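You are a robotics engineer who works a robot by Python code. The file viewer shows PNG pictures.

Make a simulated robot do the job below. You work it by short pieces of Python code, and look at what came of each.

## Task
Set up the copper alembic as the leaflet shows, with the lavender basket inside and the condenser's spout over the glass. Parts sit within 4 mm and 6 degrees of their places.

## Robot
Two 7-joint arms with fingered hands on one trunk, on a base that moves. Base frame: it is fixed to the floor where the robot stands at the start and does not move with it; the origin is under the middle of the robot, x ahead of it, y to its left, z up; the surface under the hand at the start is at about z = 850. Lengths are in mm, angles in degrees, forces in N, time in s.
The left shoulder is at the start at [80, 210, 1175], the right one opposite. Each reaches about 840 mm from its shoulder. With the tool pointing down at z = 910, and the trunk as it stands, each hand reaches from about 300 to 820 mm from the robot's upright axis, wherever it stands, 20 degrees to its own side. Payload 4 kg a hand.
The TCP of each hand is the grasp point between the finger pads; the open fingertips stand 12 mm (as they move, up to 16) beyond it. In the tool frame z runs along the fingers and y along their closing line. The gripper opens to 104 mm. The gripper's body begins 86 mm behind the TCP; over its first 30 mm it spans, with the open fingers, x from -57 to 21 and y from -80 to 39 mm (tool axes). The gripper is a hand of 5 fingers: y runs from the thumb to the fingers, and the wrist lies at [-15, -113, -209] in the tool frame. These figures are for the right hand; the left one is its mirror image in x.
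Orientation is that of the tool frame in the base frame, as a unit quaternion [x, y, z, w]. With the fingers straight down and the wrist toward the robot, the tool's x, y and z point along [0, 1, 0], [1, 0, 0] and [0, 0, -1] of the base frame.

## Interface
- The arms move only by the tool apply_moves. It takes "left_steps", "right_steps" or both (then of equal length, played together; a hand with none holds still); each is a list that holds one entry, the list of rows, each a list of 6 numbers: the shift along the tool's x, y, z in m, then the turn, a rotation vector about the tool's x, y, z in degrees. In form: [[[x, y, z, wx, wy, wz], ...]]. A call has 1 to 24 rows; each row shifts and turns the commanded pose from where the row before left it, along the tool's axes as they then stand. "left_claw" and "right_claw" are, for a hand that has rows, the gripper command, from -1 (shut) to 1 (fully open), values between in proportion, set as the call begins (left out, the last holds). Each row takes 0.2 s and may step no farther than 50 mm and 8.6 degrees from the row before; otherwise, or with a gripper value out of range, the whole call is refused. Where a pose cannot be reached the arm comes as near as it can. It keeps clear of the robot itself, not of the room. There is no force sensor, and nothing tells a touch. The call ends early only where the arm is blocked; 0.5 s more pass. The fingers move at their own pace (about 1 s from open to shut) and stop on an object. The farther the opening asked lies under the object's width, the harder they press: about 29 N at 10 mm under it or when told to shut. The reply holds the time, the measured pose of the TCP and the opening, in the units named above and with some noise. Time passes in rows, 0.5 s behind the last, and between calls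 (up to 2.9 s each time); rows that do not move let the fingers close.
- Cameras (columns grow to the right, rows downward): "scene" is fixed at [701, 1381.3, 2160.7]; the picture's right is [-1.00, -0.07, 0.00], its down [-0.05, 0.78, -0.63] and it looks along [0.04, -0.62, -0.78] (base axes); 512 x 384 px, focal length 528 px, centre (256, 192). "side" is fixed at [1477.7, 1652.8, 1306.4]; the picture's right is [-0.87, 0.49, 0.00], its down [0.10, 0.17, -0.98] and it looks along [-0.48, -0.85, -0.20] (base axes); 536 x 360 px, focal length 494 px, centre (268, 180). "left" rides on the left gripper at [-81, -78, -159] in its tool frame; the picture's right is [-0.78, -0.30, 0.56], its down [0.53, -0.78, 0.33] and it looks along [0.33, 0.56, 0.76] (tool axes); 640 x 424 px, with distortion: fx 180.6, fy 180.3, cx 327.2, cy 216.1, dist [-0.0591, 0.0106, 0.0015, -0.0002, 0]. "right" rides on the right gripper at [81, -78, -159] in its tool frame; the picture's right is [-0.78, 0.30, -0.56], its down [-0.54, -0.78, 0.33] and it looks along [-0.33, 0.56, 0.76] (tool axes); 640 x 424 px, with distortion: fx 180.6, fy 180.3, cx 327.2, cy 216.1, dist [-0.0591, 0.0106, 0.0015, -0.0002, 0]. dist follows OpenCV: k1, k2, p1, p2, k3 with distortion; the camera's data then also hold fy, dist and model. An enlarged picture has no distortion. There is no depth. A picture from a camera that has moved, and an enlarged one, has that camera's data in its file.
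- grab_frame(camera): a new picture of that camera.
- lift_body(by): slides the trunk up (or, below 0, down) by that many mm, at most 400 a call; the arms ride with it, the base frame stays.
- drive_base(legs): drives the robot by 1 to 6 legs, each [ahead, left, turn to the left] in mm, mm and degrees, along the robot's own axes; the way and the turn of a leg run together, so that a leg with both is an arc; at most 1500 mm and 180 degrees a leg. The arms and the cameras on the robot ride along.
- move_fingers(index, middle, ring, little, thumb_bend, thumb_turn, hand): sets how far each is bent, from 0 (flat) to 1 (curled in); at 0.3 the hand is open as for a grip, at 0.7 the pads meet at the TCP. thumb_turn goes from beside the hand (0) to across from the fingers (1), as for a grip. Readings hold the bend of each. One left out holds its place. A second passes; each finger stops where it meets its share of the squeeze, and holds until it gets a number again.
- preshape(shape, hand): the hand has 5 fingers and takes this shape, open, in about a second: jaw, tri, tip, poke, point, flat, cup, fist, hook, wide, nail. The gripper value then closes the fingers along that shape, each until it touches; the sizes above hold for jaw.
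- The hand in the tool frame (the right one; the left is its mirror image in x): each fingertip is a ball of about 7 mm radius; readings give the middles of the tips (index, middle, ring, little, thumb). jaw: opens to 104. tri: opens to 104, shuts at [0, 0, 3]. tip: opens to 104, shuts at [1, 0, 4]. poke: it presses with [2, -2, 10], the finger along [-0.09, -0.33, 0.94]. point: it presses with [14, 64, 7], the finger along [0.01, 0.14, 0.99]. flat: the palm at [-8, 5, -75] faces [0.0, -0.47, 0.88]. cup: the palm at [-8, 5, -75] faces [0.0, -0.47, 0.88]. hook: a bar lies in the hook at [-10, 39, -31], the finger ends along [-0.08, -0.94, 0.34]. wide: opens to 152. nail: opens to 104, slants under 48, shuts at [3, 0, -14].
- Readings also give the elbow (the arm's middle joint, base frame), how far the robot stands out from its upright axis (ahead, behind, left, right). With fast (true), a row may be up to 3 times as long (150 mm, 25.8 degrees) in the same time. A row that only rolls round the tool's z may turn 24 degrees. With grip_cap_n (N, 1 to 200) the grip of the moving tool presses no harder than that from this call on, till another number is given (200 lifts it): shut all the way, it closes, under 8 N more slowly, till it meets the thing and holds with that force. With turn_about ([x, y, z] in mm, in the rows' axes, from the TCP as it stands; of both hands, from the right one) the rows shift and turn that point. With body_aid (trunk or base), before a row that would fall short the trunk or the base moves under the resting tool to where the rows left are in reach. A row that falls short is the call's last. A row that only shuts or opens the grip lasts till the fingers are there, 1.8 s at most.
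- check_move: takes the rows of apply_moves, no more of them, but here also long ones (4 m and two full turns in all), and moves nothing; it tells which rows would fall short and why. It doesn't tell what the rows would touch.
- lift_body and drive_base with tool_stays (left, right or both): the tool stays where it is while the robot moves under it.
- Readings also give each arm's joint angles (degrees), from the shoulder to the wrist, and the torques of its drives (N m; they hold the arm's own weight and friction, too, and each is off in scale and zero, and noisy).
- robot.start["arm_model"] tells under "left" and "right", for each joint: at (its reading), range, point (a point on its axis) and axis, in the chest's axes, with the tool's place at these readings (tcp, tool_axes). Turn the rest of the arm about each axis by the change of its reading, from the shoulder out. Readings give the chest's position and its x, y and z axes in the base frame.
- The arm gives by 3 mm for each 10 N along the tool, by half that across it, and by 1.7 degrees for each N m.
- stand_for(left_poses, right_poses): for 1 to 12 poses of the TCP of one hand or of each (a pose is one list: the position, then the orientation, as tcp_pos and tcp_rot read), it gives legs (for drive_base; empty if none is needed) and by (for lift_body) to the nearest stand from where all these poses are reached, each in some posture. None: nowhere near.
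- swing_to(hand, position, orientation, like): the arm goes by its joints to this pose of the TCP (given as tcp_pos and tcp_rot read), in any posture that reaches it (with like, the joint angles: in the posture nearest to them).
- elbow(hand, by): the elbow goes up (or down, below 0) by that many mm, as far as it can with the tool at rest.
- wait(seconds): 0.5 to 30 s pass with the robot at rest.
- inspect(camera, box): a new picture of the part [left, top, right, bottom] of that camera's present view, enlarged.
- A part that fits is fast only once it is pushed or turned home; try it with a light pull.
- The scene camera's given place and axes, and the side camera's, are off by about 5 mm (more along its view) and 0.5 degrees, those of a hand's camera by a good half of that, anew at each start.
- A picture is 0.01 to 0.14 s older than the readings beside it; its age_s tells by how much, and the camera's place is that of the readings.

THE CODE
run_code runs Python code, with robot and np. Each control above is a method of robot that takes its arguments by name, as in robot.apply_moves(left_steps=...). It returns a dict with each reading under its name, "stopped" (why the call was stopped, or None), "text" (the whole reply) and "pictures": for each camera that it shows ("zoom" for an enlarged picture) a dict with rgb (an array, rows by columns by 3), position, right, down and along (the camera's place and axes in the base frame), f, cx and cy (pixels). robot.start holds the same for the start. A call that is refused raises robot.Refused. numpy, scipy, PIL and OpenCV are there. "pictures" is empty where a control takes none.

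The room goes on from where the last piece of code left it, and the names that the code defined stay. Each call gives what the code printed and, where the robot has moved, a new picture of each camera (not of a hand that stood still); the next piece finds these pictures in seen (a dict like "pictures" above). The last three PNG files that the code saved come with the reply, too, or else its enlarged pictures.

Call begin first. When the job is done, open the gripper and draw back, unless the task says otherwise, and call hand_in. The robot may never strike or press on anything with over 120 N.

Request:
begin()

```text
The code runs in /workdir/runs/start0.
t: 0.0
left_tcp_pos: [422.4, 351.7, 1094.9]
left_tcp_rot: [0.707, 0.708, -0.001, 0.0]
left_finger_gap: 103.6
left_shape: jaw
left_bend: [0.3, 0.3, 0.3, 0.3, 0.3, 0.97]
left_fingertips: [[-5.9, 57.9, 3.0], [11.3, 59.1, 3.9], [28.0, 60.0, -0.2], [42.8, 57.0, -18.6], [0.3, -58.6, 2.2]]
left_joint angles: [64.1, 67.5, -32.7, 111.8, 62.3, -115.4, 16.6]
left_joint torques: [0.43, 10.72, 2.76, 0.39, -0.24, 0.76, 0.04]
left_elbow: [187.9, 459.5, 1050.7]
right_tcp_pos: [606.6, 51.8, 1090.9]
right_tcp_rot: [0.707, 0.707, -0.002, 0.0]
right_finger_gap: 103.6
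right_shape: jaw
right_bend: [0.3, 0.3, 0.3, 0.3, 0.3, 0.97]
right_fingertips: [[5.9, 57.6, 3.1], [-10.9, 59.6, 4.3], [-27.6, 59.2, 0.2], [-42.7, 57.3, -19.5], [0.0, -58.8, 2.1]]
right_joint angles: [-16.3, 77.7, -28.4, 61.8, 9.6, -103.4, 36.5]
right_joint torques: [0.25, 16.56, 1.69, 4.63, -0.4, 0.44, -0.02]
right_elbow: [359.0, -135.9, 1094.3]
trunk travel left (down, up): [-550.0, 290.0]
robot x, y, heading: [-1.6, 2.5, -0.0]
stands out: [682.0, 270.0, 531.0, 288.0]
chest position: [4.1, 1.6, 1174.6]
chest axes: [[1.0, 0.0, -0.0028], [0.0, 1.0, -0.0015], [0.0028, 0.0015, 1.0]]
at 0 s; pictures: scene, right, left, side
```

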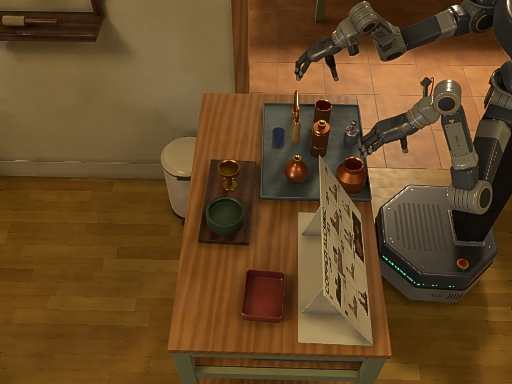

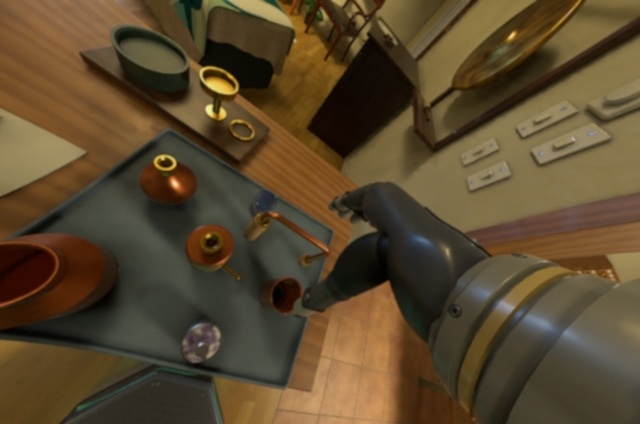

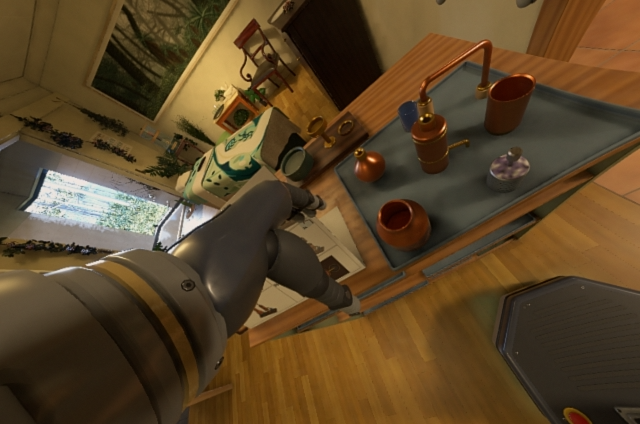

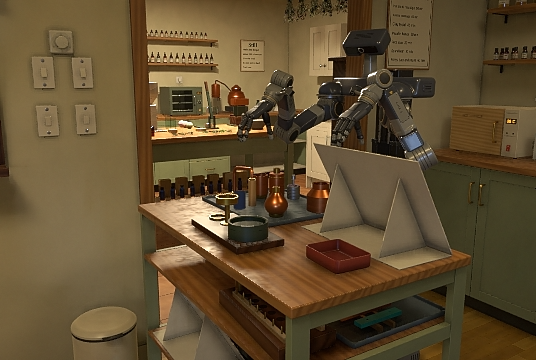

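```python
from PIL import Image
import cv2
print(robot.start.keys())
print(robot.start['arm_model'])
r=robot.inspect(camera='scene',box=[190,80,390,250])
Image.fromarray(r['pictures']['zoom']['rgb']).save('a.png')
print({k:v for k,v in r['pictures']['zoom'].items() if k!='rgb'}, r['pictures']['zoom']['rgb'].shape)
r=robot.inspect(camera='scene',box=[290,150,400,350])
Image.fromarray(r['pictures']['zoom']['rgb']).save('b.png')
r=robot.inspect(camera='side',box=[180,140,350,260])
Image.fromarray(r['pictures']['zoom']['rgb']).save('c.png')
```

```text
dict_keys(['stopped', 'text', 't', 'left_tcp_pos', 'left_tcp_rot', 'left_finger_gap', 'left_shape', 'left_bend', 'left_fingertips', 'left_joint angles', 'left_joint torques', 'left_elbow', 'right_tcp_pos', 'right_tcp_rot', 'right_finger_gap', 'right_shape', 'right_bend', 'right_fingertips', 'right_joint angles', 'right_joint torques', 'right_elbow', 'trunk travel left (down, up)', 'robot x, y, heading', 'stands out', 'chest position', 'chest axes', 'pictures', 'arm_model'])
{'left': {'at': [64.11, 67.52, -32.66, 111.78, 62.34, -115.42, 16.59], 'range': [[-107.0, 107.0], [-66.0, 124.0], [-147.0, 147.0], [2.0, 147.0], [-164.0, 164.0], [-115.0, 115.0], [-172.0, 172.0]], 'point': [[76.5, 208.2, 70.6], [76.7, 208.3, 0.6], [113.1, 283.2, -33.6], [185.6, 456.8, -129.0], [214.7, 416.0, -44.7], [302.2, 363.1, 131.8], [344.6, 363.2, 76.1]], 'axis': [[-0.0028, -0.0015, 1.0], [0.8997, -0.4366, 0.0019], [-0.4045, -0.8318, 0.3801], [0.6687, -0.5525, -0.4976], [-0.4292, 0.2596, -0.8651], [-0.2273, -0.958, -0.1747], [-0.6053, -0.0015, 0.796]], 'slides': [False, False, False, False, False, False, False], 'tcp': [416.6, 348.5, -77.0], 'tool_axes': [[0.0, 1.0, 0.0019], [1.0, 0.0, 0.0044], [0.0044, 0.0019, -1.0]]}, 'right': {'at': [-16.34, 77.68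, -28.39, 61.77, 9.63, -103.36, 36.48], 'range': [[-107.0, 107.0], [-66.0, 124.0], [-147.0, 147.0], [2.0, 147.0], [-164.0, 164.0], [-115.0, 115.0], [-172.0, 172.0]], 'point': [[76.5, -211.8, 70.0], [76.7, -211.7, 0.0], [161.2, -186.9, -18.9], [357.3, -139.3, -80.3], [387.5, -83.9, -5.3], [485.9, 33.9, 129.1], [528.3, 34.1, 73.4]], 'axis': [[0.0028, 0.0015, -1.0], [0.2814, -0.9596, -0.0006], [0.9381, 0.2752, -0.2104], [0.3436, -0.8163, 0.4643], [0.4824, 0.5776, 0.6585], [0.4736, -0.8044, 0.3586], [0.6054, 0.0016, -0.7959]], 'slides': [False, False, False, False, False, False, False], 'tcp': [600.3, 49.3, -79.6], 'tool_axes': [[-0.0005, 1.0, 0.0016], [1.0, 0.0005, 0.0045], [0.0045, 0.0016, -1.0]]}}
{'position': array([ 701. , 1381.3, 2160.7]), 'right': array([-0.9976, -0.0697,  0.    ]), 'down': array([-0.0544,  0.7786, -0.6251]), 'along': array([ 0.0436, -0.6236, -0.7805]), 'f': 1191.6, 'cx': 179.2, 'cy': 253.0, 'age_s': 0.104} (384, 512, 3)
at 0 s; pictures: a.png, b.png, c.png
```

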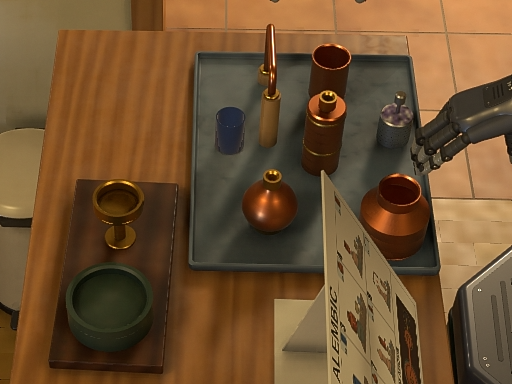

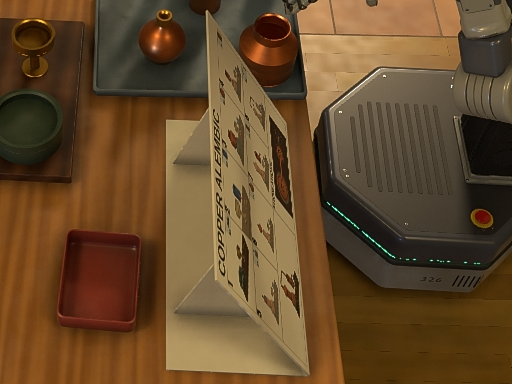

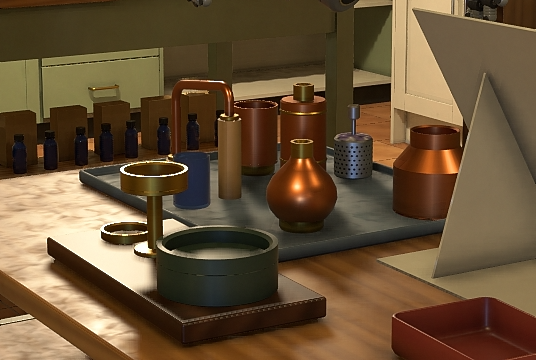

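```python
from scipy.spatial.transform import Rotation as R
np.set_printoptions(precision=1,suppress=True,linewidth=150)
S={'r':robot.start}
def upd(r):
    S['r']=r; return r
def ray(p,u,v):
    if 'dist' in p and p.get('dist') is not None and np.any(p['dist']):
        K=np.array([[p['f'] if 'f' in p else p['fx'],0,p['cx']],[0,p.get('fy',p['f']),p['cy']],[0,0,1.]])
        xy=cv2.undistortPointsIter(np.array([[[u,v]]],float),K,np.array(p['dist'],float),None,None,(3,100,1e-9))[0,0]
    else:
        xy=[(u-p['cx'])/p['f'],(v-p['cy'])/p['f']]
    d=np.array(p['right'])*xy[0]+np.array(p['down'])*xy[1]+np.array(p['along'])
    return np.array(p['position'],float),d/np.linalg.norm(d)
def onz(p,u,v,z):
    o,d=ray(p,u,v); return o+d*(z-o[2])/d[2]
def tri(obs):
    A=np.zeros((3,3));b=np.zeros(3);rs=[]
    for p,u,v in obs:
        o,d=ray(p,u,v);M=np.eye(3)-np.outer(d,d);A+=M;b+=M@o;rs.append((o,d))
    x=np.linalg.solve(A,b)
    return x,np.array([np.linalg.norm(np.cross(x-o,d)) for o,d in rs])
def proj(p,X):
    X=np.atleast_2d(np.array(X,float))-np.array(p['position'])
    c=np.stack([X@np.array(p['right']),X@np.array(p['down']),X@np.array(p['along'])],1)
    x=c[:,0]/c[:,2];y=c[:,1]/c[:,2]
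    if p.get('dist') is not None and np.any(p.get('dist')):
        k1,k2,p1,p2,k3=p['dist'];r2=x*x+y*y;f=1+k1*r2+k2*r2*r2+k3*r2**3
        x,y=x*f+2*p1*x*y+p2*(r2+2*x*x),y*f+p1*(r2+2*y*y)+2*p2*x*y
    return np.stack([p['cx']+p['f']*x,p['cy']+p.get('fy',p['f'])*y],1)
P0=robot.start['pictures']
for k,p in P0.items(): print(k,{a:b for a,b in p.items() if a!='rgb'})
sc=P0['scene'];sd=P0['side']
print('table corners',[onz(sc,u,v,850) for u,v in [(203,94),(358,95),(390,354),(168,351)]])
print('leaflet top right',tri([(sc,320,156),(sd,313,144)]))
print('leaflet top left',tri([(sc,324,294),(sd,418,162)]))
print('leaflet bottom left',tri([(sc,373,343),(sd,450,254)]))
print('pot top',tri([(sc,353,164),(sd,320,184)]))
print('onion top',tri([(sc,297.5,158),(sd,277,187)]))
print('heater',tri([(sc,225,213),(sd,248,220)]))
print('holder',tri([(sc,229,168),(sd,227,196)]))
```

```text
scene {'position': array([ 701. , 1381.3, 2160.7]), 'right': array([-1. , -0.1,  0. ]), 'down': array([-0.1,  0.8, -0.6]), 'along': array([ 0. , -0.6, -0.8]), 'f': 527.5, 'cx': 256.0, 'cy': 192.0, 'age_s': 0.104}
right {'position': array([ 527.1,  132.9, 1252. ]), 'right': array([ 0.3, -0.8,  0.6]), 'down': array([-0.8, -0.5, -0.3]), 'along': array([ 0.6, -0.3, -0.8]), 'f': 180.6, 'cx': 327.2, 'cy': 216.1, 'fy': 180.3, 'dist': array([-0.1,  0. ,  0. , -0. ,  0. ]), 'model': 'radial', 'age_s': 0.089}
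left {'position': array([ 343.8,  271.2, 1254.2]), 'right': array([-0.3, -0.8, -0.6]), 'down': array([-0.8,  0.5, -0.3]), 'along': array([ 0.6,  0.3, -0.8]), 'f': 180.6, 'cx': 327.2, 'cy': 216.1, 'fy': 180.3, 'dist': array([-0.1,  0. ,  0. , -0. ,  0. ]), 'model': 'radial', 'age_s': 0.102}
side {'position': array([1477.7, 1652.8, 1306.4]), 'right': array([-0.9,  0.5,  0. ]), 'down': array([ 0.1,  0.2, -1. ]), 'along': array([-0.5, -0.9, -0.2]), 'f': 494.5, 'cx': 268.0, 'cy': 180.0, 'age_s': 0.081}
table corners [array([1004.7, -120.5,  850. ]), array([ 426.7, -155.3,  850. ]), array([395.7, 839.2, 850. ]), array([962.9, 870.9, 850. ])]
leaflet top right (array([ 599.6,  401.3, 1110.9]), array([5.3, 5.3]))
leaflet top left (array([ 591.3,  820.7, 1115.4]), array([1.8, 1.8]))
leaflet bottom left (array([439.7, 811.3, 854.3]), array([3.7, 3.7]))
pot top (array([482. , 278.9, 950.2]), array([4.7, 4.7]))
onion top (array([652.9, 272.2, 956.6]), array([4.3, 4.3]))
heater (array([860.7, 468.4, 919.8]), array([7.1, 7.1]))
holder (array([860.9, 329.9, 960.8]), array([6.2, 6.2]))
at 0 s; pictures: none, as the robot has not moved
```

```python
np.set_printoptions(precision=2,suppress=True,linewidth=150)
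def pose(h,r=None):
    r=r or S['r']; return np.array(r[h+'_tcp_pos'],float),R.from_quat(r[h+'_tcp_rot'])
def rows_between(p0,R0,p1,R1,step=40,rstep=7,n=None):
    rv=(R0.inv()*R1).as_rotvec()
    if n is None: n=max(1,int(np.ceil(np.linalg.norm(p1-p0)/step)),int(np.ceil(np.degrees(np.linalg.norm(rv))/rstep)))
    rows=[]
    for i in range(n):
        Ri=R0*R.from_rotvec(rv*i/n)
        rows.append([float(a) for a in list(Ri.inv().apply((p1-p0)/n)/1000)+list(np.degrees(rv/n))])
    return rows
def brief(h,r=None):
    r=r or S['r'];p,Q=pose(h,r)
    print(h,'t',r['t'],'pos',p,'rot',np.round(Q.as_quat(),3).tolist(),'gap',r[h+'_finger_gap'],'stopped',r['stopped'],'J',r[h+'_joint angles'])
def go(h,p1,R1=None,step=40,rstep=7,claw=None,quiet=False,**kw):
    p0,R0=pose(h); R1=R0 if R1 is None else R1
    rows=rows_between(p0,R0,np.array(p1,float),R1,step,rstep)
    for i in range(0,len(rows),24):
        a={h+'_steps':[rows[i:i+24]]}
        if claw is not None: a[h+'_claw']=claw
        r=upd(robot.apply_moves(**a,**kw))
        if r['stopped']: break
    p,Q=pose(h)
    if not quiet or r['stopped']:
        brief(h); print('   err',p-np.array(p1),round(np.degrees((Q.inv()*R1).magnitude()),2))
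    return r
def chk(h,poses,start=None):
    p0,R0=pose(h);rows=[]
    for p1,R1 in poses:
        p1=np.array(p1,float)
        rows+=rows_between(p0,R0,p1,R1,n=1);p0,R0=p1,R1
    r=robot.check_move(**{h+'_steps':[rows]}); return r['text']
DOWN=R.from_matrix(np.array([[0,1,0],[1,0,0],[0,0,-1.]]).T)
def Rz(a): return R.from_euler('z',a,degrees=True)
def Ry(a): return R.from_euler('y',a,degrees=True)
def Rx(a): return R.from_euler('x',a,degrees=True)
CAM={'left':np.array([-81,-78,-159.]),'right':np.array([81,-78,-159.])}
Q=Rz(20)*Ry(-40)*DOWN
print(Q.as_matrix())
print('cam look',Q.apply([0.33,0.56,0.76]),'cam off',Q.apply(CAM['left']),'wrist',Q.apply([15,-113,-209]))
print(chk('left',[([420,351,1200],DOWN),([400,720,1200],Q)]))
```

```text
[[-0.34  0.72  0.6 ]
 [ 0.94  0.26  0.22]
 [ 0.    0.64 -0.77]]
cam look [ 0.75  0.62 -0.22] cam off [-124.48 -131.51   71.66] wrist [-212.71  -61.46   87.47]
every row is in reach
left fingertips at the last pose, as now bent (base frame): [[445.0, 729.0, 1236.0], [441.0, 745.0, 1236.0], [433.0, 761.0, 1240.0], [414.0, 770.0, 1252.0], [358.0, 704.0, 1161.0]]
at 0 s; pictures: scene, side
```

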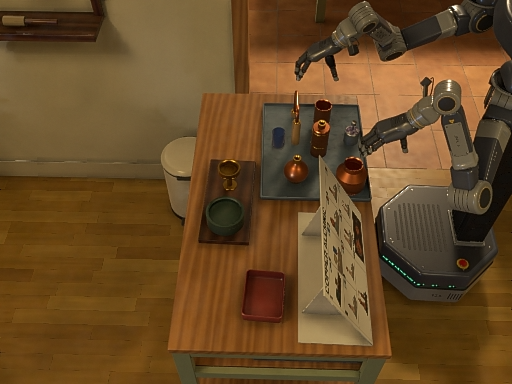

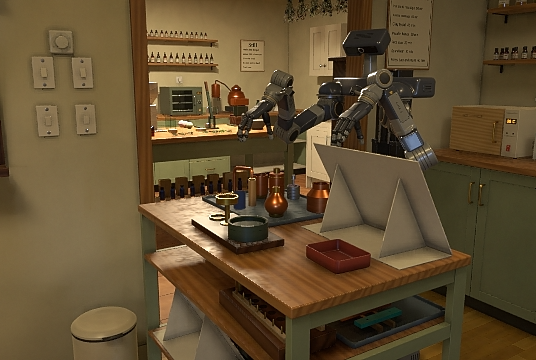

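```python
Q=Rz(22)*Ry(-25)*DOWN
print(chk('left',[([370,500,1120],Rz(12)*Ry(-12)*DOWN),([370,740,1040],Q)]))
go('left',[370,500,1120],Rz(12)*Ry(-12)*DOWN)
go('left',[370,740,1040],Q)
print(S['r']['text'])
```

```text
every row is in reach
left fingertips at the last pose, as now bent (base frame): [[422.0, 753.0, 1063.0], [417.0, 770.0, 1062.0], [410.0, 785.0, 1066.0], [394.0, 795.0, 1082.0], [321.0, 719.0, 1014.0]]
left t 1.9 pos [ 370.   499.1 1120.4] rot [0.627, 0.772, 0.082, 0.064] gap 103.6 stopped None J [92.3, 67.6, -33.4, 106.7, 69.9, -99.2, 2.5]
   err [ 0.  -0.9  0.4] 0.28
left t 3.9 pos [ 369.4  738.5 1039.3] rot [0.545, 0.81, 0.177, 0.124] gap 103.6 stopped None J [90.2, 60.2, -23.7, 66.1, 63.3, -72.2, -37.1]
   err [-0.6 -1.5 -0.7] 0.46
t: 3.9
left_tcp_pos: [369.4, 738.5, 1039.3]
left_tcp_rot: [0.545, 0.81, 0.177, 0.124]
left_finger_gap: 103.6
left_shape: jaw
left_bend: [0.3, 0.3, 0.3, 0.3, 0.3, 0.97]
left_fingertips: [[-5.9, 57.9, 3.0], [11.3, 59.1, 3.9], [28.0, 60.0, -0.2], [42.8, 57.0, -18.6], [0.3, -58.6, 2.2]]
left_joint angles: [90.2, 60.2, -23.7, 66.1, 63.3, -72.2, -37.1]
left_joint torques: [0.55, 15.05, 2.24, 4.15, 0.64, 0.98, 0.0]
left_elbow: [71.1, 461.2, 1010.7]
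right_tcp_pos: [606.5, 51.4, 1091.1]
right_tcp_rot: [0.707, 0.707, -0.002, 0.0]
right_finger_gap: 103.6
right_shape: jaw
right_bend: [0.3, 0.3, 0.3, 0.3, 0.3, 0.97]
right_fingertips: [[5.9, 57.6, 3.1], [-10.9, 59.6, 4.3], [-27.6, 59.2, 0.2], [-42.7, 57.3, -19.5], [0.0, -58.8, 2.1]]
right_joint angles: [-16.3, 77.7, -28.3, 61.7, 9.7, -103.4, 36.4]
right_joint torques: [0.13, 16.34, 1.57, 4.36, -0.42, 0.44, -0.04]
right_elbow: [359.0, -135.9, 1094.3]
left joints allow a turn about the tool's z of: [60.0, -170.0]
trunk travel left (down, up): [-550.0, 290.0]
robot x, y, heading: [-1.6, 2.5, -0.0]
stands out: [682.0, 270.0, 805.0, 288.0]
chest position: [2.4, 3.0, 1176.0]
chest axes: [[1.0, 0.0, -0.0023], [0.0, 1.0, -0.0018], [0.0023, 0.0018, 1.0]]
at 4 s; pictures: scene, left, side
```

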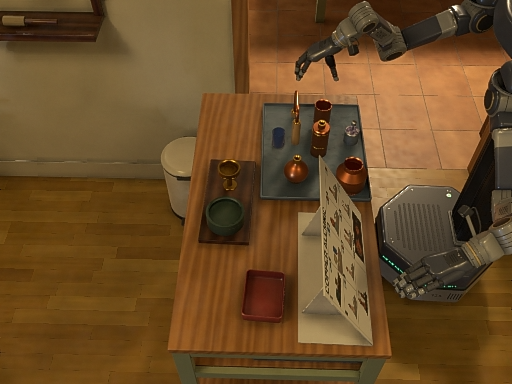

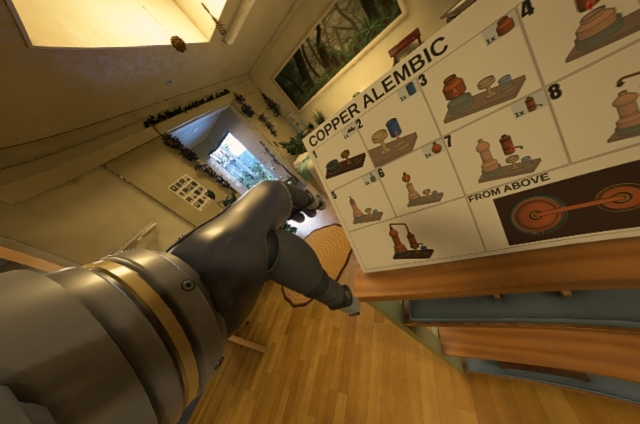

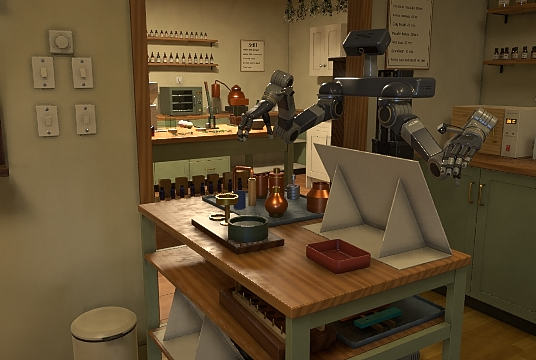

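```python
def zoom(cam,box,name=None):
    r=robot.inspect(camera=cam,box=[int(b) for b in box]); p=r['pictures']['zoom']
    if name: Image.fromarray(p['rgb']).save(name)
    return p
def zoom_at(cam,X,half=40,name=None,p=None):
    p=p or robot.grab_frame(camera=cam)['pictures'][cam]
    u,v=proj(p,X)[0];H,W=p['rgb'].shape[:2]
    hw=half*W/H
    return zoom(cam,[max(0,u-hw),max(0,v-half),min(W,u+hw),min(H,v+half)],name)
def rectify(p,O,ex,ey,w,h,s):
    xs,ys=np.meshgrid(np.arange(int(w*s))/s,np.arange(int(h*s))/s)
    X=np.array(O)+xs.reshape(-1,1)*np.array(ex)+ys.reshape(-1,1)*np.array(ey)
    uv=proj(p,X).astype(np.float32)
    return cv2.remap(p['rgb'],uv[:,0].reshape(xs.shape),uv[:,1].reshape(xs.shape),cv2.INTER_CUBIC)
z1=zoom('left',[310,100,440,190],'a.png')
z2=zoom('left',[420,10,640,160],'b.png')
z3=zoom('left',[330,160,480,270],'c.png')
print({k:v for k,v in z1.items() if k!='rgb'})
```

```text
{'position': array([ 271.5,  612.2, 1151.1]), 'right': array([ 0.26, -0.73, -0.63]), 'down': array([-0.72,  0.28, -0.63]), 'along': array([ 0.64,  0.62, -0.46]), 'f': 794.7, 'cx': 98.4, 'cy': 537.5, 'age_s': 0.1}
at 4 s; pictures: a.png, b.png, c.png
```

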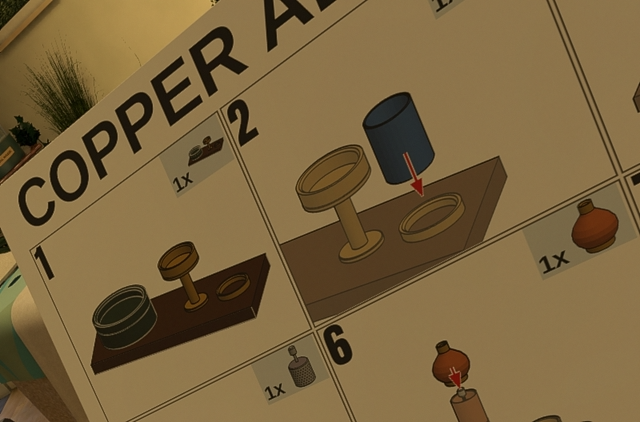

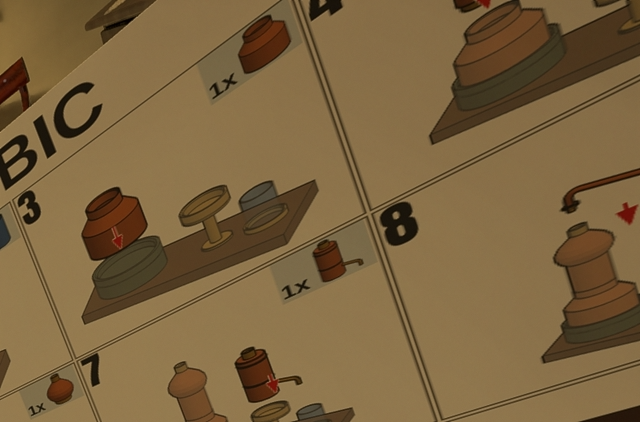

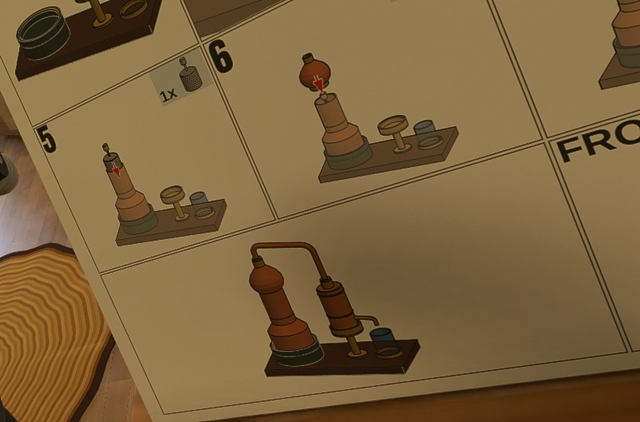

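```python
z1=zoom('left',[375,215,450,265],'a.png')
z2=zoom('left',[480,150,640,256],'b.png')
z3=zoom('left',[435,60,535,126],'c.png')
```

```text
at 4 s; pictures: a.png, b.png, c.png
```

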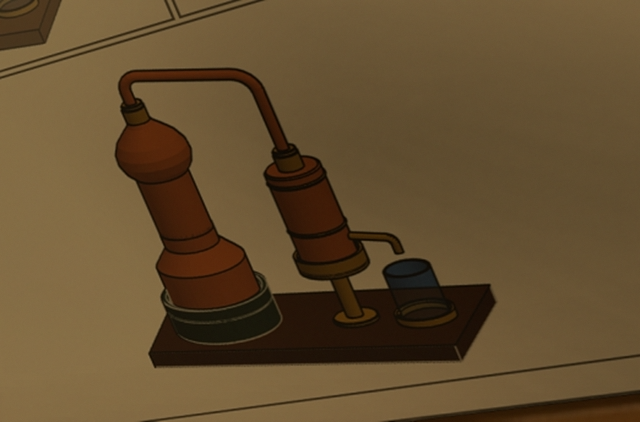

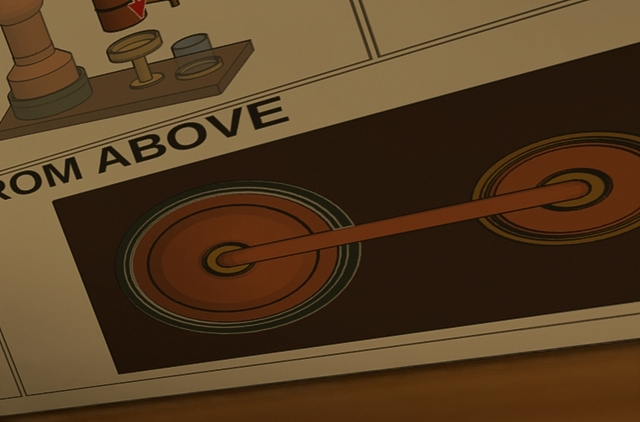

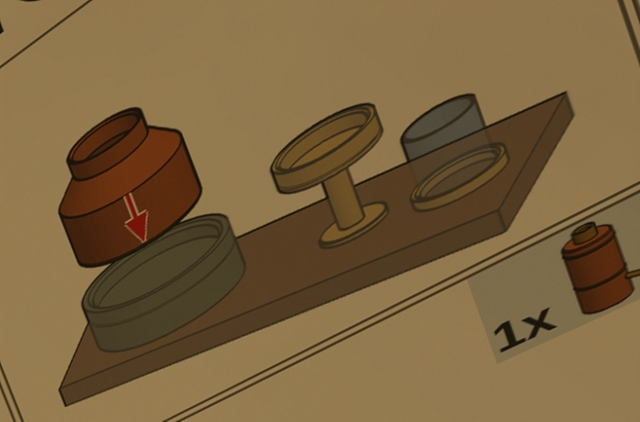

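```python
go('left',[370,590,1060],Rz(10)*Ry(-25)*DOWN)
p=robot.grab_frame(camera='left')['pictures']['left']
O=np.array([591,821,1115.]);ex=np.array([8,-420,0.]);ex/=np.linalg.norm(ex);ey=np.array([439.7,815,854.])-O;ey-=ex*(ey@ex);ey/=np.linalg.norm(ey)
for nm,(a,b) in zip('abc',[(365,75),(365,160),(320,250)]):
    z=zoom_at('left',O+a*ex+b*ey,half=45 if nm!='c' else 60,name=nm+'.png',p=p)
```

```text
left t 5.3 pos [ 369.7  592.8 1058.1] rot [0.626, 0.749, 0.168, 0.139] gap 103.6 stopped None J [92.1, 48.9, -23.2, 95.5, 65.7, -86.5, -28.1]
   err [-0.3  2.8 -1.9] 0.33
at 5 s; pictures: scene, left, side, a.png, b.png, c.png
```

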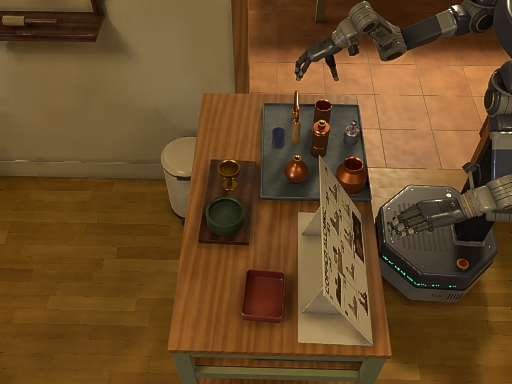

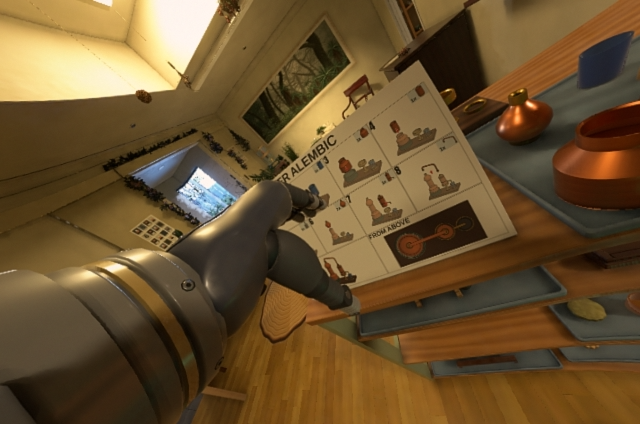

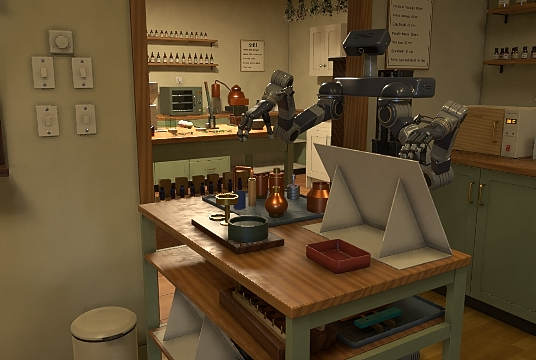

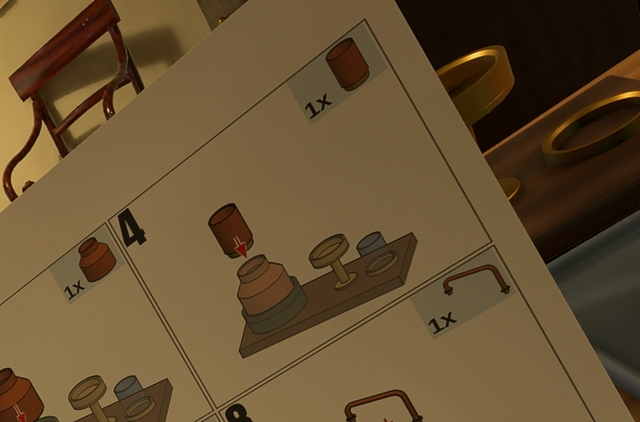

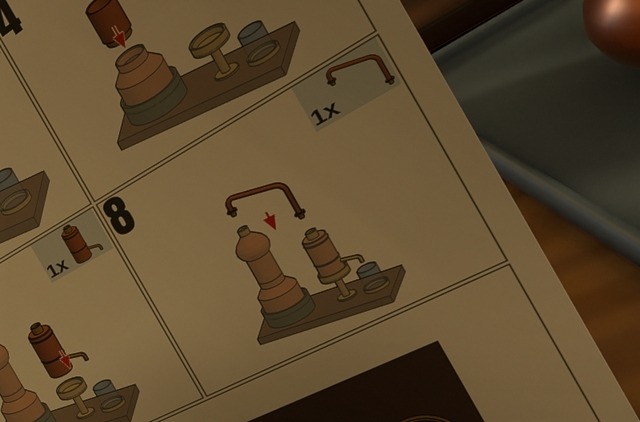

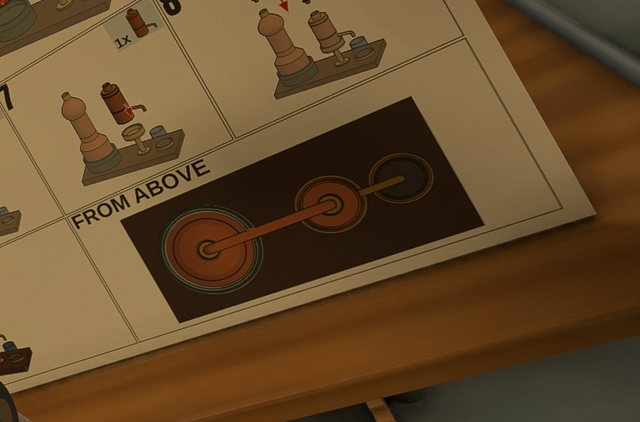

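```python
z1=zoom('left',[384,112,444,156],'a.png')
z2=zoom('left',[408,158,472,202],'b.png')
z3=zoom('left',[385,200,490,268],'c.png')
LZ=[z1,z2,z3]
```

```text
at 5 s; pictures: a.png, b.png, c.png
```

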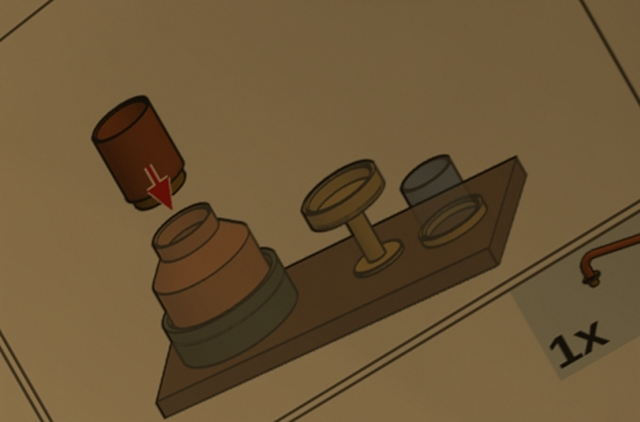

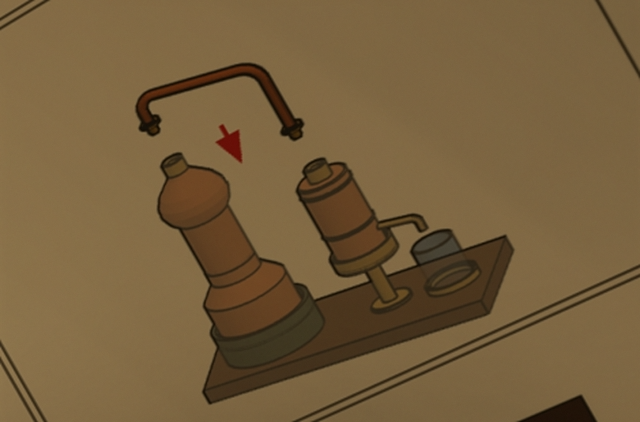

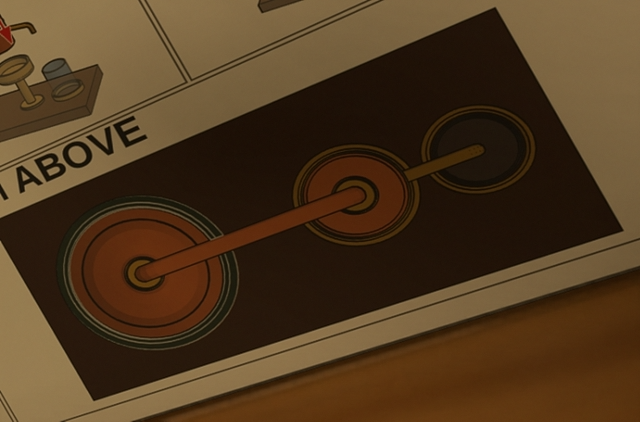

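```python
Z={}
Z['sd_tray1']=zoom('side',[228,162,296,218],'a.png')
Z['sd_tray2']=zoom('side',[265,162,335,218],'b.png')
Z['sd_stand']=zoom('side',[190,186,288,254],'c.png')
```

```text
at 5 s; pictures: a.png, b.png, c.png
```

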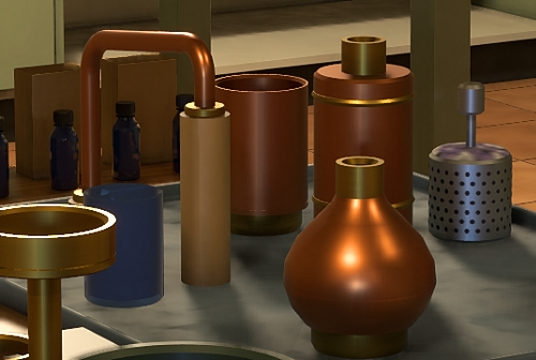

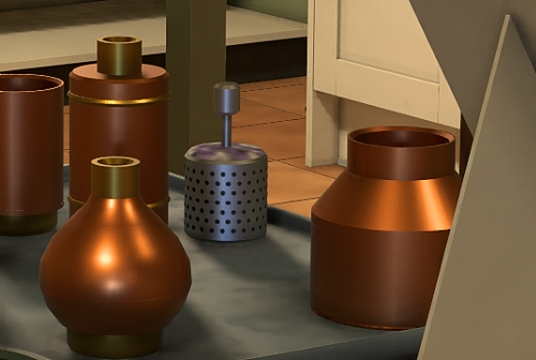

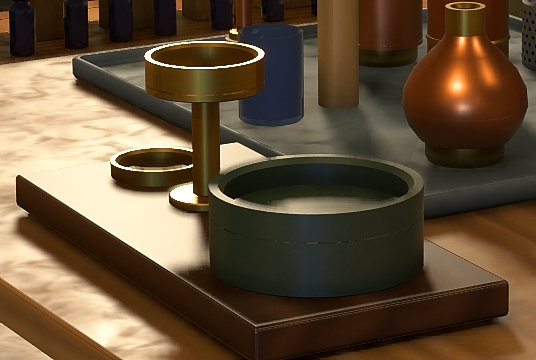

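```python
Z['r0_pipe']=zoom('right',[230,185,345,275],'a.png')
Z['r0_stand']=zoom('right',[95,15,285,165],'b.png')
Z['r0_mid']=zoom('right',[160,215,320,370],'c.png')
```

```text
at 5 s; pictures: a.png, b.png, c.png
```

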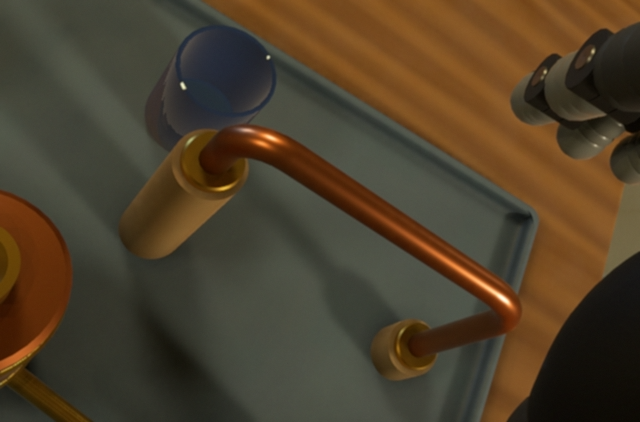

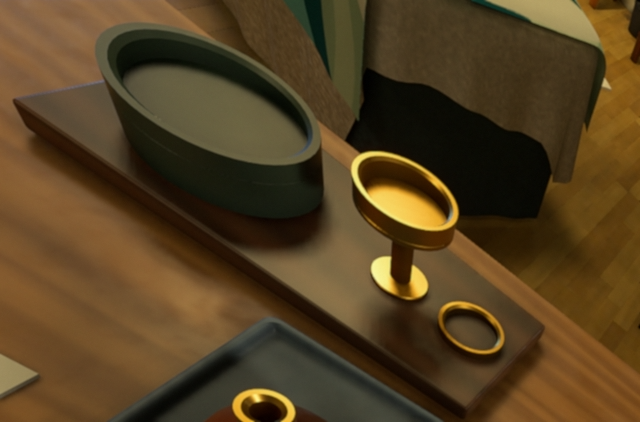

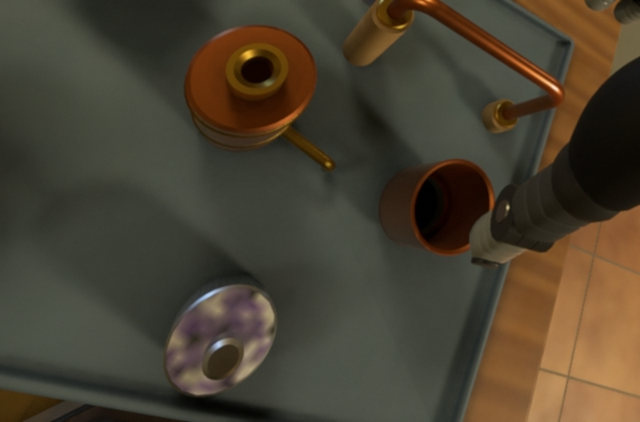

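```python
pr=P0['right'];pl=P0['left']
Z['sc_tray']=zoom('scene',[255,85,375,200],'a.png')
Z['sc_stand']=zoom('scene',[185,150,275,250],'b.png')
print('glass top',tri([(Z['r0_pipe'],226,73),(Z['sd_tray1'],123,191)]))
print('cond top',tri([(Z['r0_mid'],257,69),(Z['sd_tray1'],363,40),(pl,426,118)]))
print('column top',tri([(Z['r0_mid'],455,207),(Z['sd_tray1'],261,83),(pl,512,88)]))
print('basket top',tri([(Z['r0_mid'],223,360),(Z['sd_tray1'],471,85),(pl,516,151)]))
print('onion top',tri([(pr,165,162),(Z['sd_tray1'],359,161),(pl,360,152)]))
print('pot top',tri([(pr,18,270),(Z['sd_tray2'],401,136),(pl,396,215)]))
print('pipe short',tri([(Z['r0_pipe'],213,159),(Z['sd_tray1'],205,107)]))
print('pipe long',tri([(Z['r0_pipe'],416,347),(Z['sd_tray1'],91,194)]))
print('heater',tri([(Z['r0_stand'],210,93),(Z['sd_stand'],316,183)]))
print('holder',tri([(Z['r0_stand'],405,191),(Z['sd_stand'],204,54)]))
print('ring',tri([(Z['r0_stand'],471,327),(Z['sd_stand'],156,159)]))
```

```text
glass top (array([719.33, 122.77, 919.19]), array([3.34, 3.34]))
cond top (array([583.81, 152.63, 996.64]), array([2.54, 3.33, 1.16]))
column top (array([571.77,  13.16, 946.88]), array([2.45, 4.02, 1.83]))
basket top (array([472.59,  91.8 , 950.65]), array([2.44, 3.64, 2.  ]))
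onion top (array([656.83, 271.29, 957.81]), array([2.37, 2.92, 2.4 ]))
pot top (array([485.25, 280.1 , 953.55]), array([3.79, 2.34, 3.91]))
pipe short (array([662.75, 111.44, 959.22]), array([2.62, 2.62]))
pipe long (array([667.72, -24.42, 882.32]), array([3.76, 3.76]))
heater (array([862.92, 465.98, 920.45]), array([3.05, 3.05]))
holder (array([864.74, 329.82, 962.5 ]), array([2.45, 2.45]))
ring (array([866.13, 262.11, 884.4 ]), array([2.41, 2.41]))
at 5 s; pictures: a.png, b.png
```

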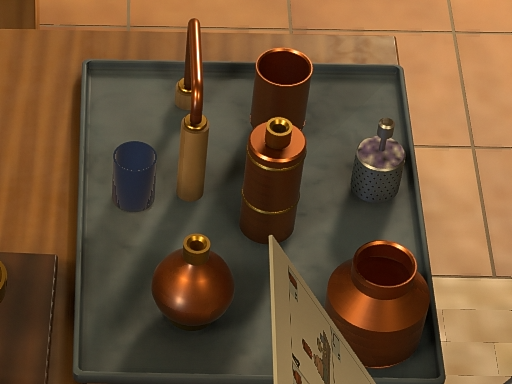

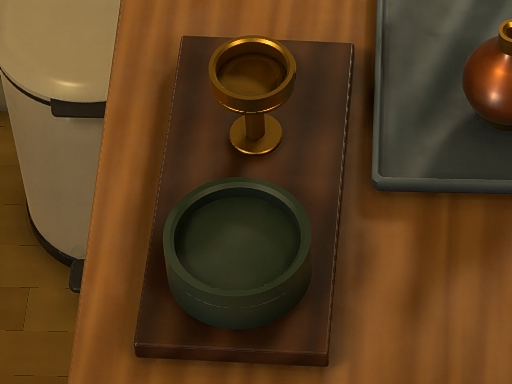

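```python
from scipy.optimize import least_squares
AM=robot.start['arm_model']
def fk(h,q):
    m=AM[h];Rm=np.eye(3);t=np.zeros(3);pts=[]
    for i in range(7):
        a=np.array(m['axis'][i]);a=a/np.linalg.norm(a);p=np.array(m['point'][i])
        pts.append(Rm@p+t)
        Ri=R.from_rotvec(a*np.radians(q[i]-m['at'][i])).as_matrix()
        t=Rm@(p-Ri@p)+t;Rm=Rm@Ri
    return Rm@np.array(m['tcp'])+t,Rm@np.array(m['tool_axes']).T,pts
def ik(h,p,Q,base,zc,q0=None):
    m=AM[h];B=Rz(base[2]);c=np.array([base[0],base[1],zc])
    pc=B.inv().apply(np.array(p)-c);Qc=(B.inv()*Q).as_matrix()
    lo,hi=np.array(m['range']).T;mid=(lo+hi)/2
    q0=np.array(m['at']) if q0 is None else np.array(q0)
    def f(q):
        t,M,_=fk(h,q)
        return np.r_[t-pc,200*R.from_matrix(M.T@Qc).as_rotvec(),0.5*((q-mid)/(hi-mid))**3]
    s=least_squares(f,np.clip(q0,lo+1,hi-1),bounds=(lo,hi),max_nfev=60)
    t,M,pts=fk(h,s.x)
    return s.x,np.linalg.norm(s.fun[:6]),B.apply(pts[3])+c
targets={'glass':(719,123,905),'cond':(584,153,960),'col':(572,13,925),'basket':(473,92,940),'onion':(657,271,920),'pot':(485,280,940),'pipe':(665,45,995),'heater':(863,466,990),'top':(863,466,1200),'holder':(865,330,1060),'ring':(866,262,925)}
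for base in [(90,330,40),(90,400,55)]:
  for yaw in [20,45]:
    print(base,yaw)
    for k,p in targets.items():
        q,e,el=ik('right',p,Rz(yaw)*DOWN,base,1350)
        print('  ',k,np.round(q),round(e,1),np.round(el))
```

```text
(90, 330, 40) 20
   glass [ 30.  22.  47.  80.  15. -75. -59.] 0.0 [ 381.  250. 1067.]
   cond [ 22.  -8.  45. 114.  31. -81. -42.] 0.0 [ 229.  215. 1054.]
   col [ 59.  12.  42.  93.  28. -94. -76.] 0.0 [ 334.  216. 1053.]
   basket [ 52. -19.  41. 116.  47. -87. -66.] 0.0 [ 177.  255. 1072.]
   onion [ 17.   0.  23. 101.  13. -67. -21.] 0.0 [ 265.  218. 1050.]
   pot [ 38. -38.  -2. 129.  11. -55. -20.] 0.0 [  84.  209. 1126.]
   pipe [ 43.  29.  49.  92.  13. -99. -67.] 0.0 [ 421.  227. 1082.]
   heater [  8.  52.  25.  46. -16. -58.  -7.] 0.0 [ 472.  346. 1153.]
   top [  4.  74.  33.  53. -28. -83. -12.] 0.0 [ 507.  394. 1251.]
   holder [  8.  59.  52.  64. -23. -73. -35.] 0.0 [ 488.  364. 1184.]
   ring [ 29.  42.  26.  50.   3. -58. -35.] 0.0 [ 469.  262. 1117.]
(90, 330, 40) 45
   glass [ 40.  31.  45.  69.  15. -89. -85.] 0.0 [ 427.  233. 1086.]
   cond [  51.    4.   25.  106.   35. -100.  -71.] 0.0 [ 292.  225. 1049.]
   col [  72.   20.   29.   82.   27. -108.  -97.] 0.0 [ 365.  180. 1063.]
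   basket [  9. -25.  73. 109.  60. -93. -77.] 0.0 [ 162.  167. 1080.]
   onion [ 41.   7.   7.  95.  28. -79. -53.] 0.0 [ 300.  220. 1050.]
   pot [ 36. -30.  10. 125.  34. -72. -52.] 0.0 [ 119.  209. 1099.]
   pipe [  61.   33.   28.   80.   23. -109.  -83.] 0.0 [ 425.  173. 1088.]
   heater [ 16.  56.  21.  38.   4. -62. -39.] 0.0 [ 499.  323. 1167.]
   top [  9.  77.  35.  46. -15. -86. -37.] 0.0 [ 528.  374. 1268.]
   holder [ 14.  67.  62.  54. -22. -80. -66.] 0.0 [ 521.  354. 1224.]
   ring [ 37.  50.  23.  37.  15. -66. -65.] 0.0 [ 503.  235. 1143.]
(90, 400, 55) 20
   glass [ 61.  38.  63.  68.   3. -84. -85.] 0.0 [ 486.  341. 1108.]
   cond [  65.   12.   51.  102.   28. -101.  -73.] 0.0 [ 360.  349. 1054.]
   col [  93.   34.   48.   70.   12. -101.  -98.] 0.0 [ 441.  257. 1094.]
   basket [ 107.  104. -147.  111.   58.  -45.   57.] 183.5 [ 475.  109. 1440.]
   onion [ 37.   2.  46. 100.  26. -76. -49.] 0.0 [ 300.  355. 1050.]
   pot [ 55. -37.  32. 125.  47. -67. -52.] 0.0 [ 112.  354. 1121.]
   pipe [  72.   54.   72.   73.  -14. -101.  -98.] 0.0 [ 542.  290. 1169.]
   heater [ 22.  46.  46.  65. -14. -67. -31.] 0.0 [ 473.  468. 1133.]
   top [ 20.  73.  49.  72. -33. -90. -34.] 0.0 [ 530.  517. 1248.]
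   holder [ 34.  57.  56.  70. -17. -82. -51.] 0.0 [ 531.  445. 1178.]
   ring [ 52.  45.  45.  52.   0. -65. -57.] 0.0 [ 509.  368. 1129.]
(90, 400, 55) 45
   glass [  68.   51.   73.   54.  -15.  -93. -112.] 0.0 [ 536.  307. 1158.]
   cond [  78.   21.   39.   91.   25. -115.  -95.] 0.0 [ 397.  318. 1064.]
   col [  96.   44.   51.   56.   -2. -109. -122.] 0.0 [ 469.  221. 1126.]
   basket [ 107.  102. -147.   92.  111.  -39.  -27.] 187.6 [ 478.  106. 1427.]
   onion [ 57.  12.  33.  91.  30. -93. -76.] 0.0 [ 353.  352. 1053.]
   pot [ 40. -30.  48. 118.  57. -84. -71.] 0.0 [ 148.  316. 1097.]
   pipe [  79.   62.   73.   58.  -26. -108. -119.] 0.0 [ 554.  252. 1203.]
   heater [ 31.  51.  44.  56.  -2. -76. -59.] 0.0 [ 505.  445. 1149.]
   top [ 25.  79.  57.  63. -29. -97. -60.] 0.0 [ 552.  503. 1283.]
   holder [ 41.  66.  63.  58. -19. -91. -78.] 0.0 [ 564.  425. 1218.]
   ring [ 60.  56.  51.  35.  -4. -74. -85.] 0.0 [ 549.  338. 1171.]
at 5 s; pictures: none, as the robot has not moved
```

```python
go('left',[400,400,1100],Rz(0)*Ry(-10)*DOWN)
r=upd(robot.lift_body(by=190)); print(r['text'])
z=zoom('scene',[360,170,512,310],'a.png');Z['base']=z
```

```text
left t 6.9 pos [ 400.2  397.9 1101.6] rot [0.706, 0.703, 0.06, 0.06] gap 103.6 stopped None J [82.6, 65.7, -36.0, 115.2, 71.6, -101.5, 8.8]
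   err [ 0.2 -2.1  1.6] 0.36
t: 9.8
left_tcp_pos: [400.1, 398.1, 1291.3]
left_tcp_rot: [0.706, 0.703, 0.06, 0.06]
left_finger_gap: 103.6
left_shape: jaw
left_bend: [0.3, 0.3, 0.3, 0.3, 0.3, 0.97]
left_fingertips: [[-5.9, 57.9, 3.0], [11.3, 59.1, 3.9], [28.0, 60.0, -0.2], [42.8, 57.0, -18.6], [0.3, -58.6, 2.2]]
left_joint angles: [83.4, 65.9, -36.7, 115.4, 72.2, -100.8, 9.0]
left_joint torques: [0.01, 10.58, 3.2, -0.11, -0.09, 0.86, 0.1]
left_elbow: [98.9, 474.5, 1226.8]
right_tcp_pos: [606.4, 52.8, 1281.5]
right_tcp_rot: [0.707, 0.707, -0.002, 0.0]
right_finger_gap: 103.6
right_shape: jaw
right_bend: [0.3, 0.3, 0.3, 0.3, 0.3, 0.97]
right_fingertips: [[5.9, 57.6, 3.1], [-10.9, 59.6, 4.3], [-27.6, 59.2, 0.2], [-42.7, 57.3, -19.5], [0.0, -58.8, 2.1]]
right_joint angles: [-16.3, 77.8, -28.4, 61.7, 9.7, -103.5, 36.5]
right_joint torques: [0.0, 16.82, 1.68, 4.16, -0.37, 0.3, -0.04]
right_elbow: [359.1, -137.5, 1280.9]
trunk travel left (down, up): [-740.0, 100.0]
robot x, y, heading: [-1.6, 2.5, -0.0]
stands out: [683.0, 270.0, 545.0, 288.0]
chest position: [2.7, 2.7, 1364.2]
chest axes: [[1.0, 0.0, -0.0025], [0.0, 1.0, -0.0016], [0.0025, 0.0016, 1.0]]
at 10 s; pictures: scene, right, left, side, a.png
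```

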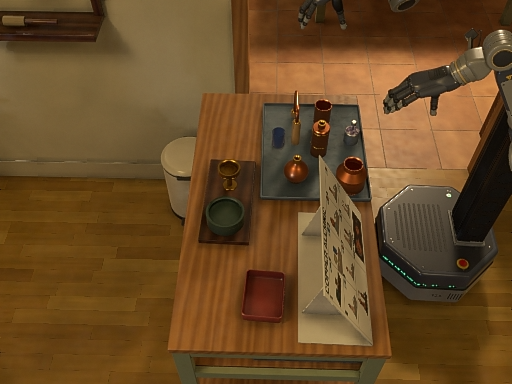

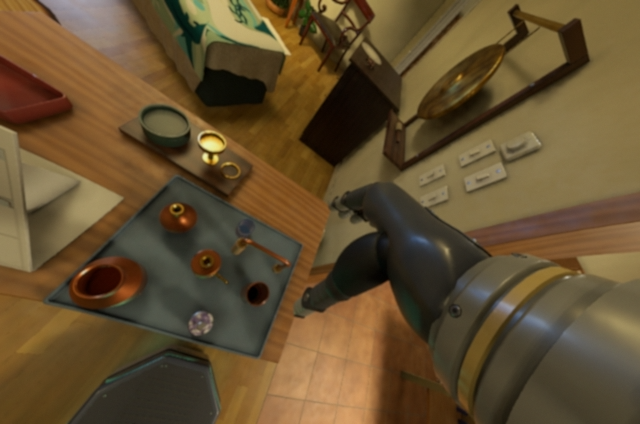

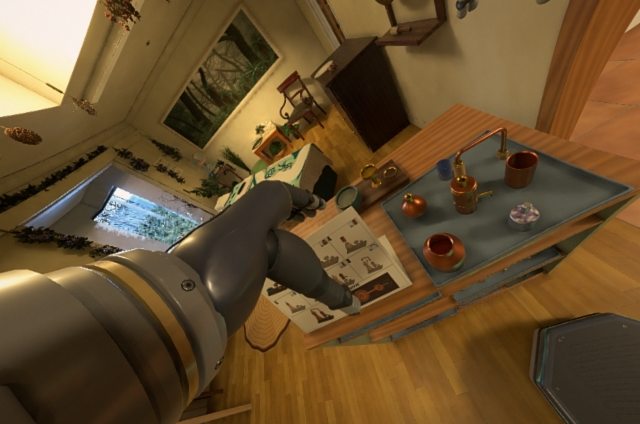

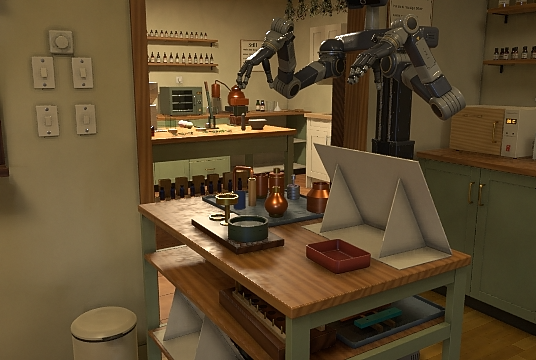

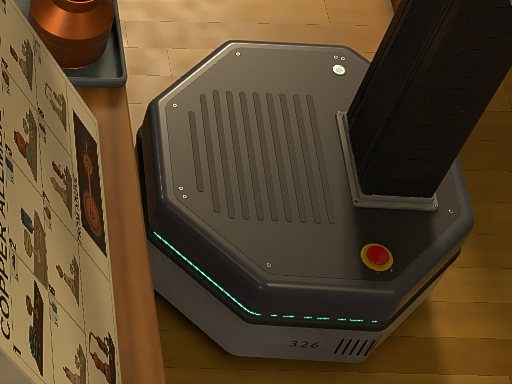

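```python
print('counter',onz(sd,420,152,920),onz(sd,535,167,920),'floor',onz(sd,535,322,0),onz(sd,475,300,0))
r=upd(robot.drive_base(legs=[[30,330,0]])); print(r['stopped'],r['robot x, y, heading'])
```

```text
counter [-584.14 -278.1   920.  ] [-675.22  326.83  920.  ] floor [-1048.38   192.35     0.  ] [-998.04 -156.97    0.  ]
None [28.8, 331.7, 0.2]
at 12 s; pictures: scene, right, left, side
```

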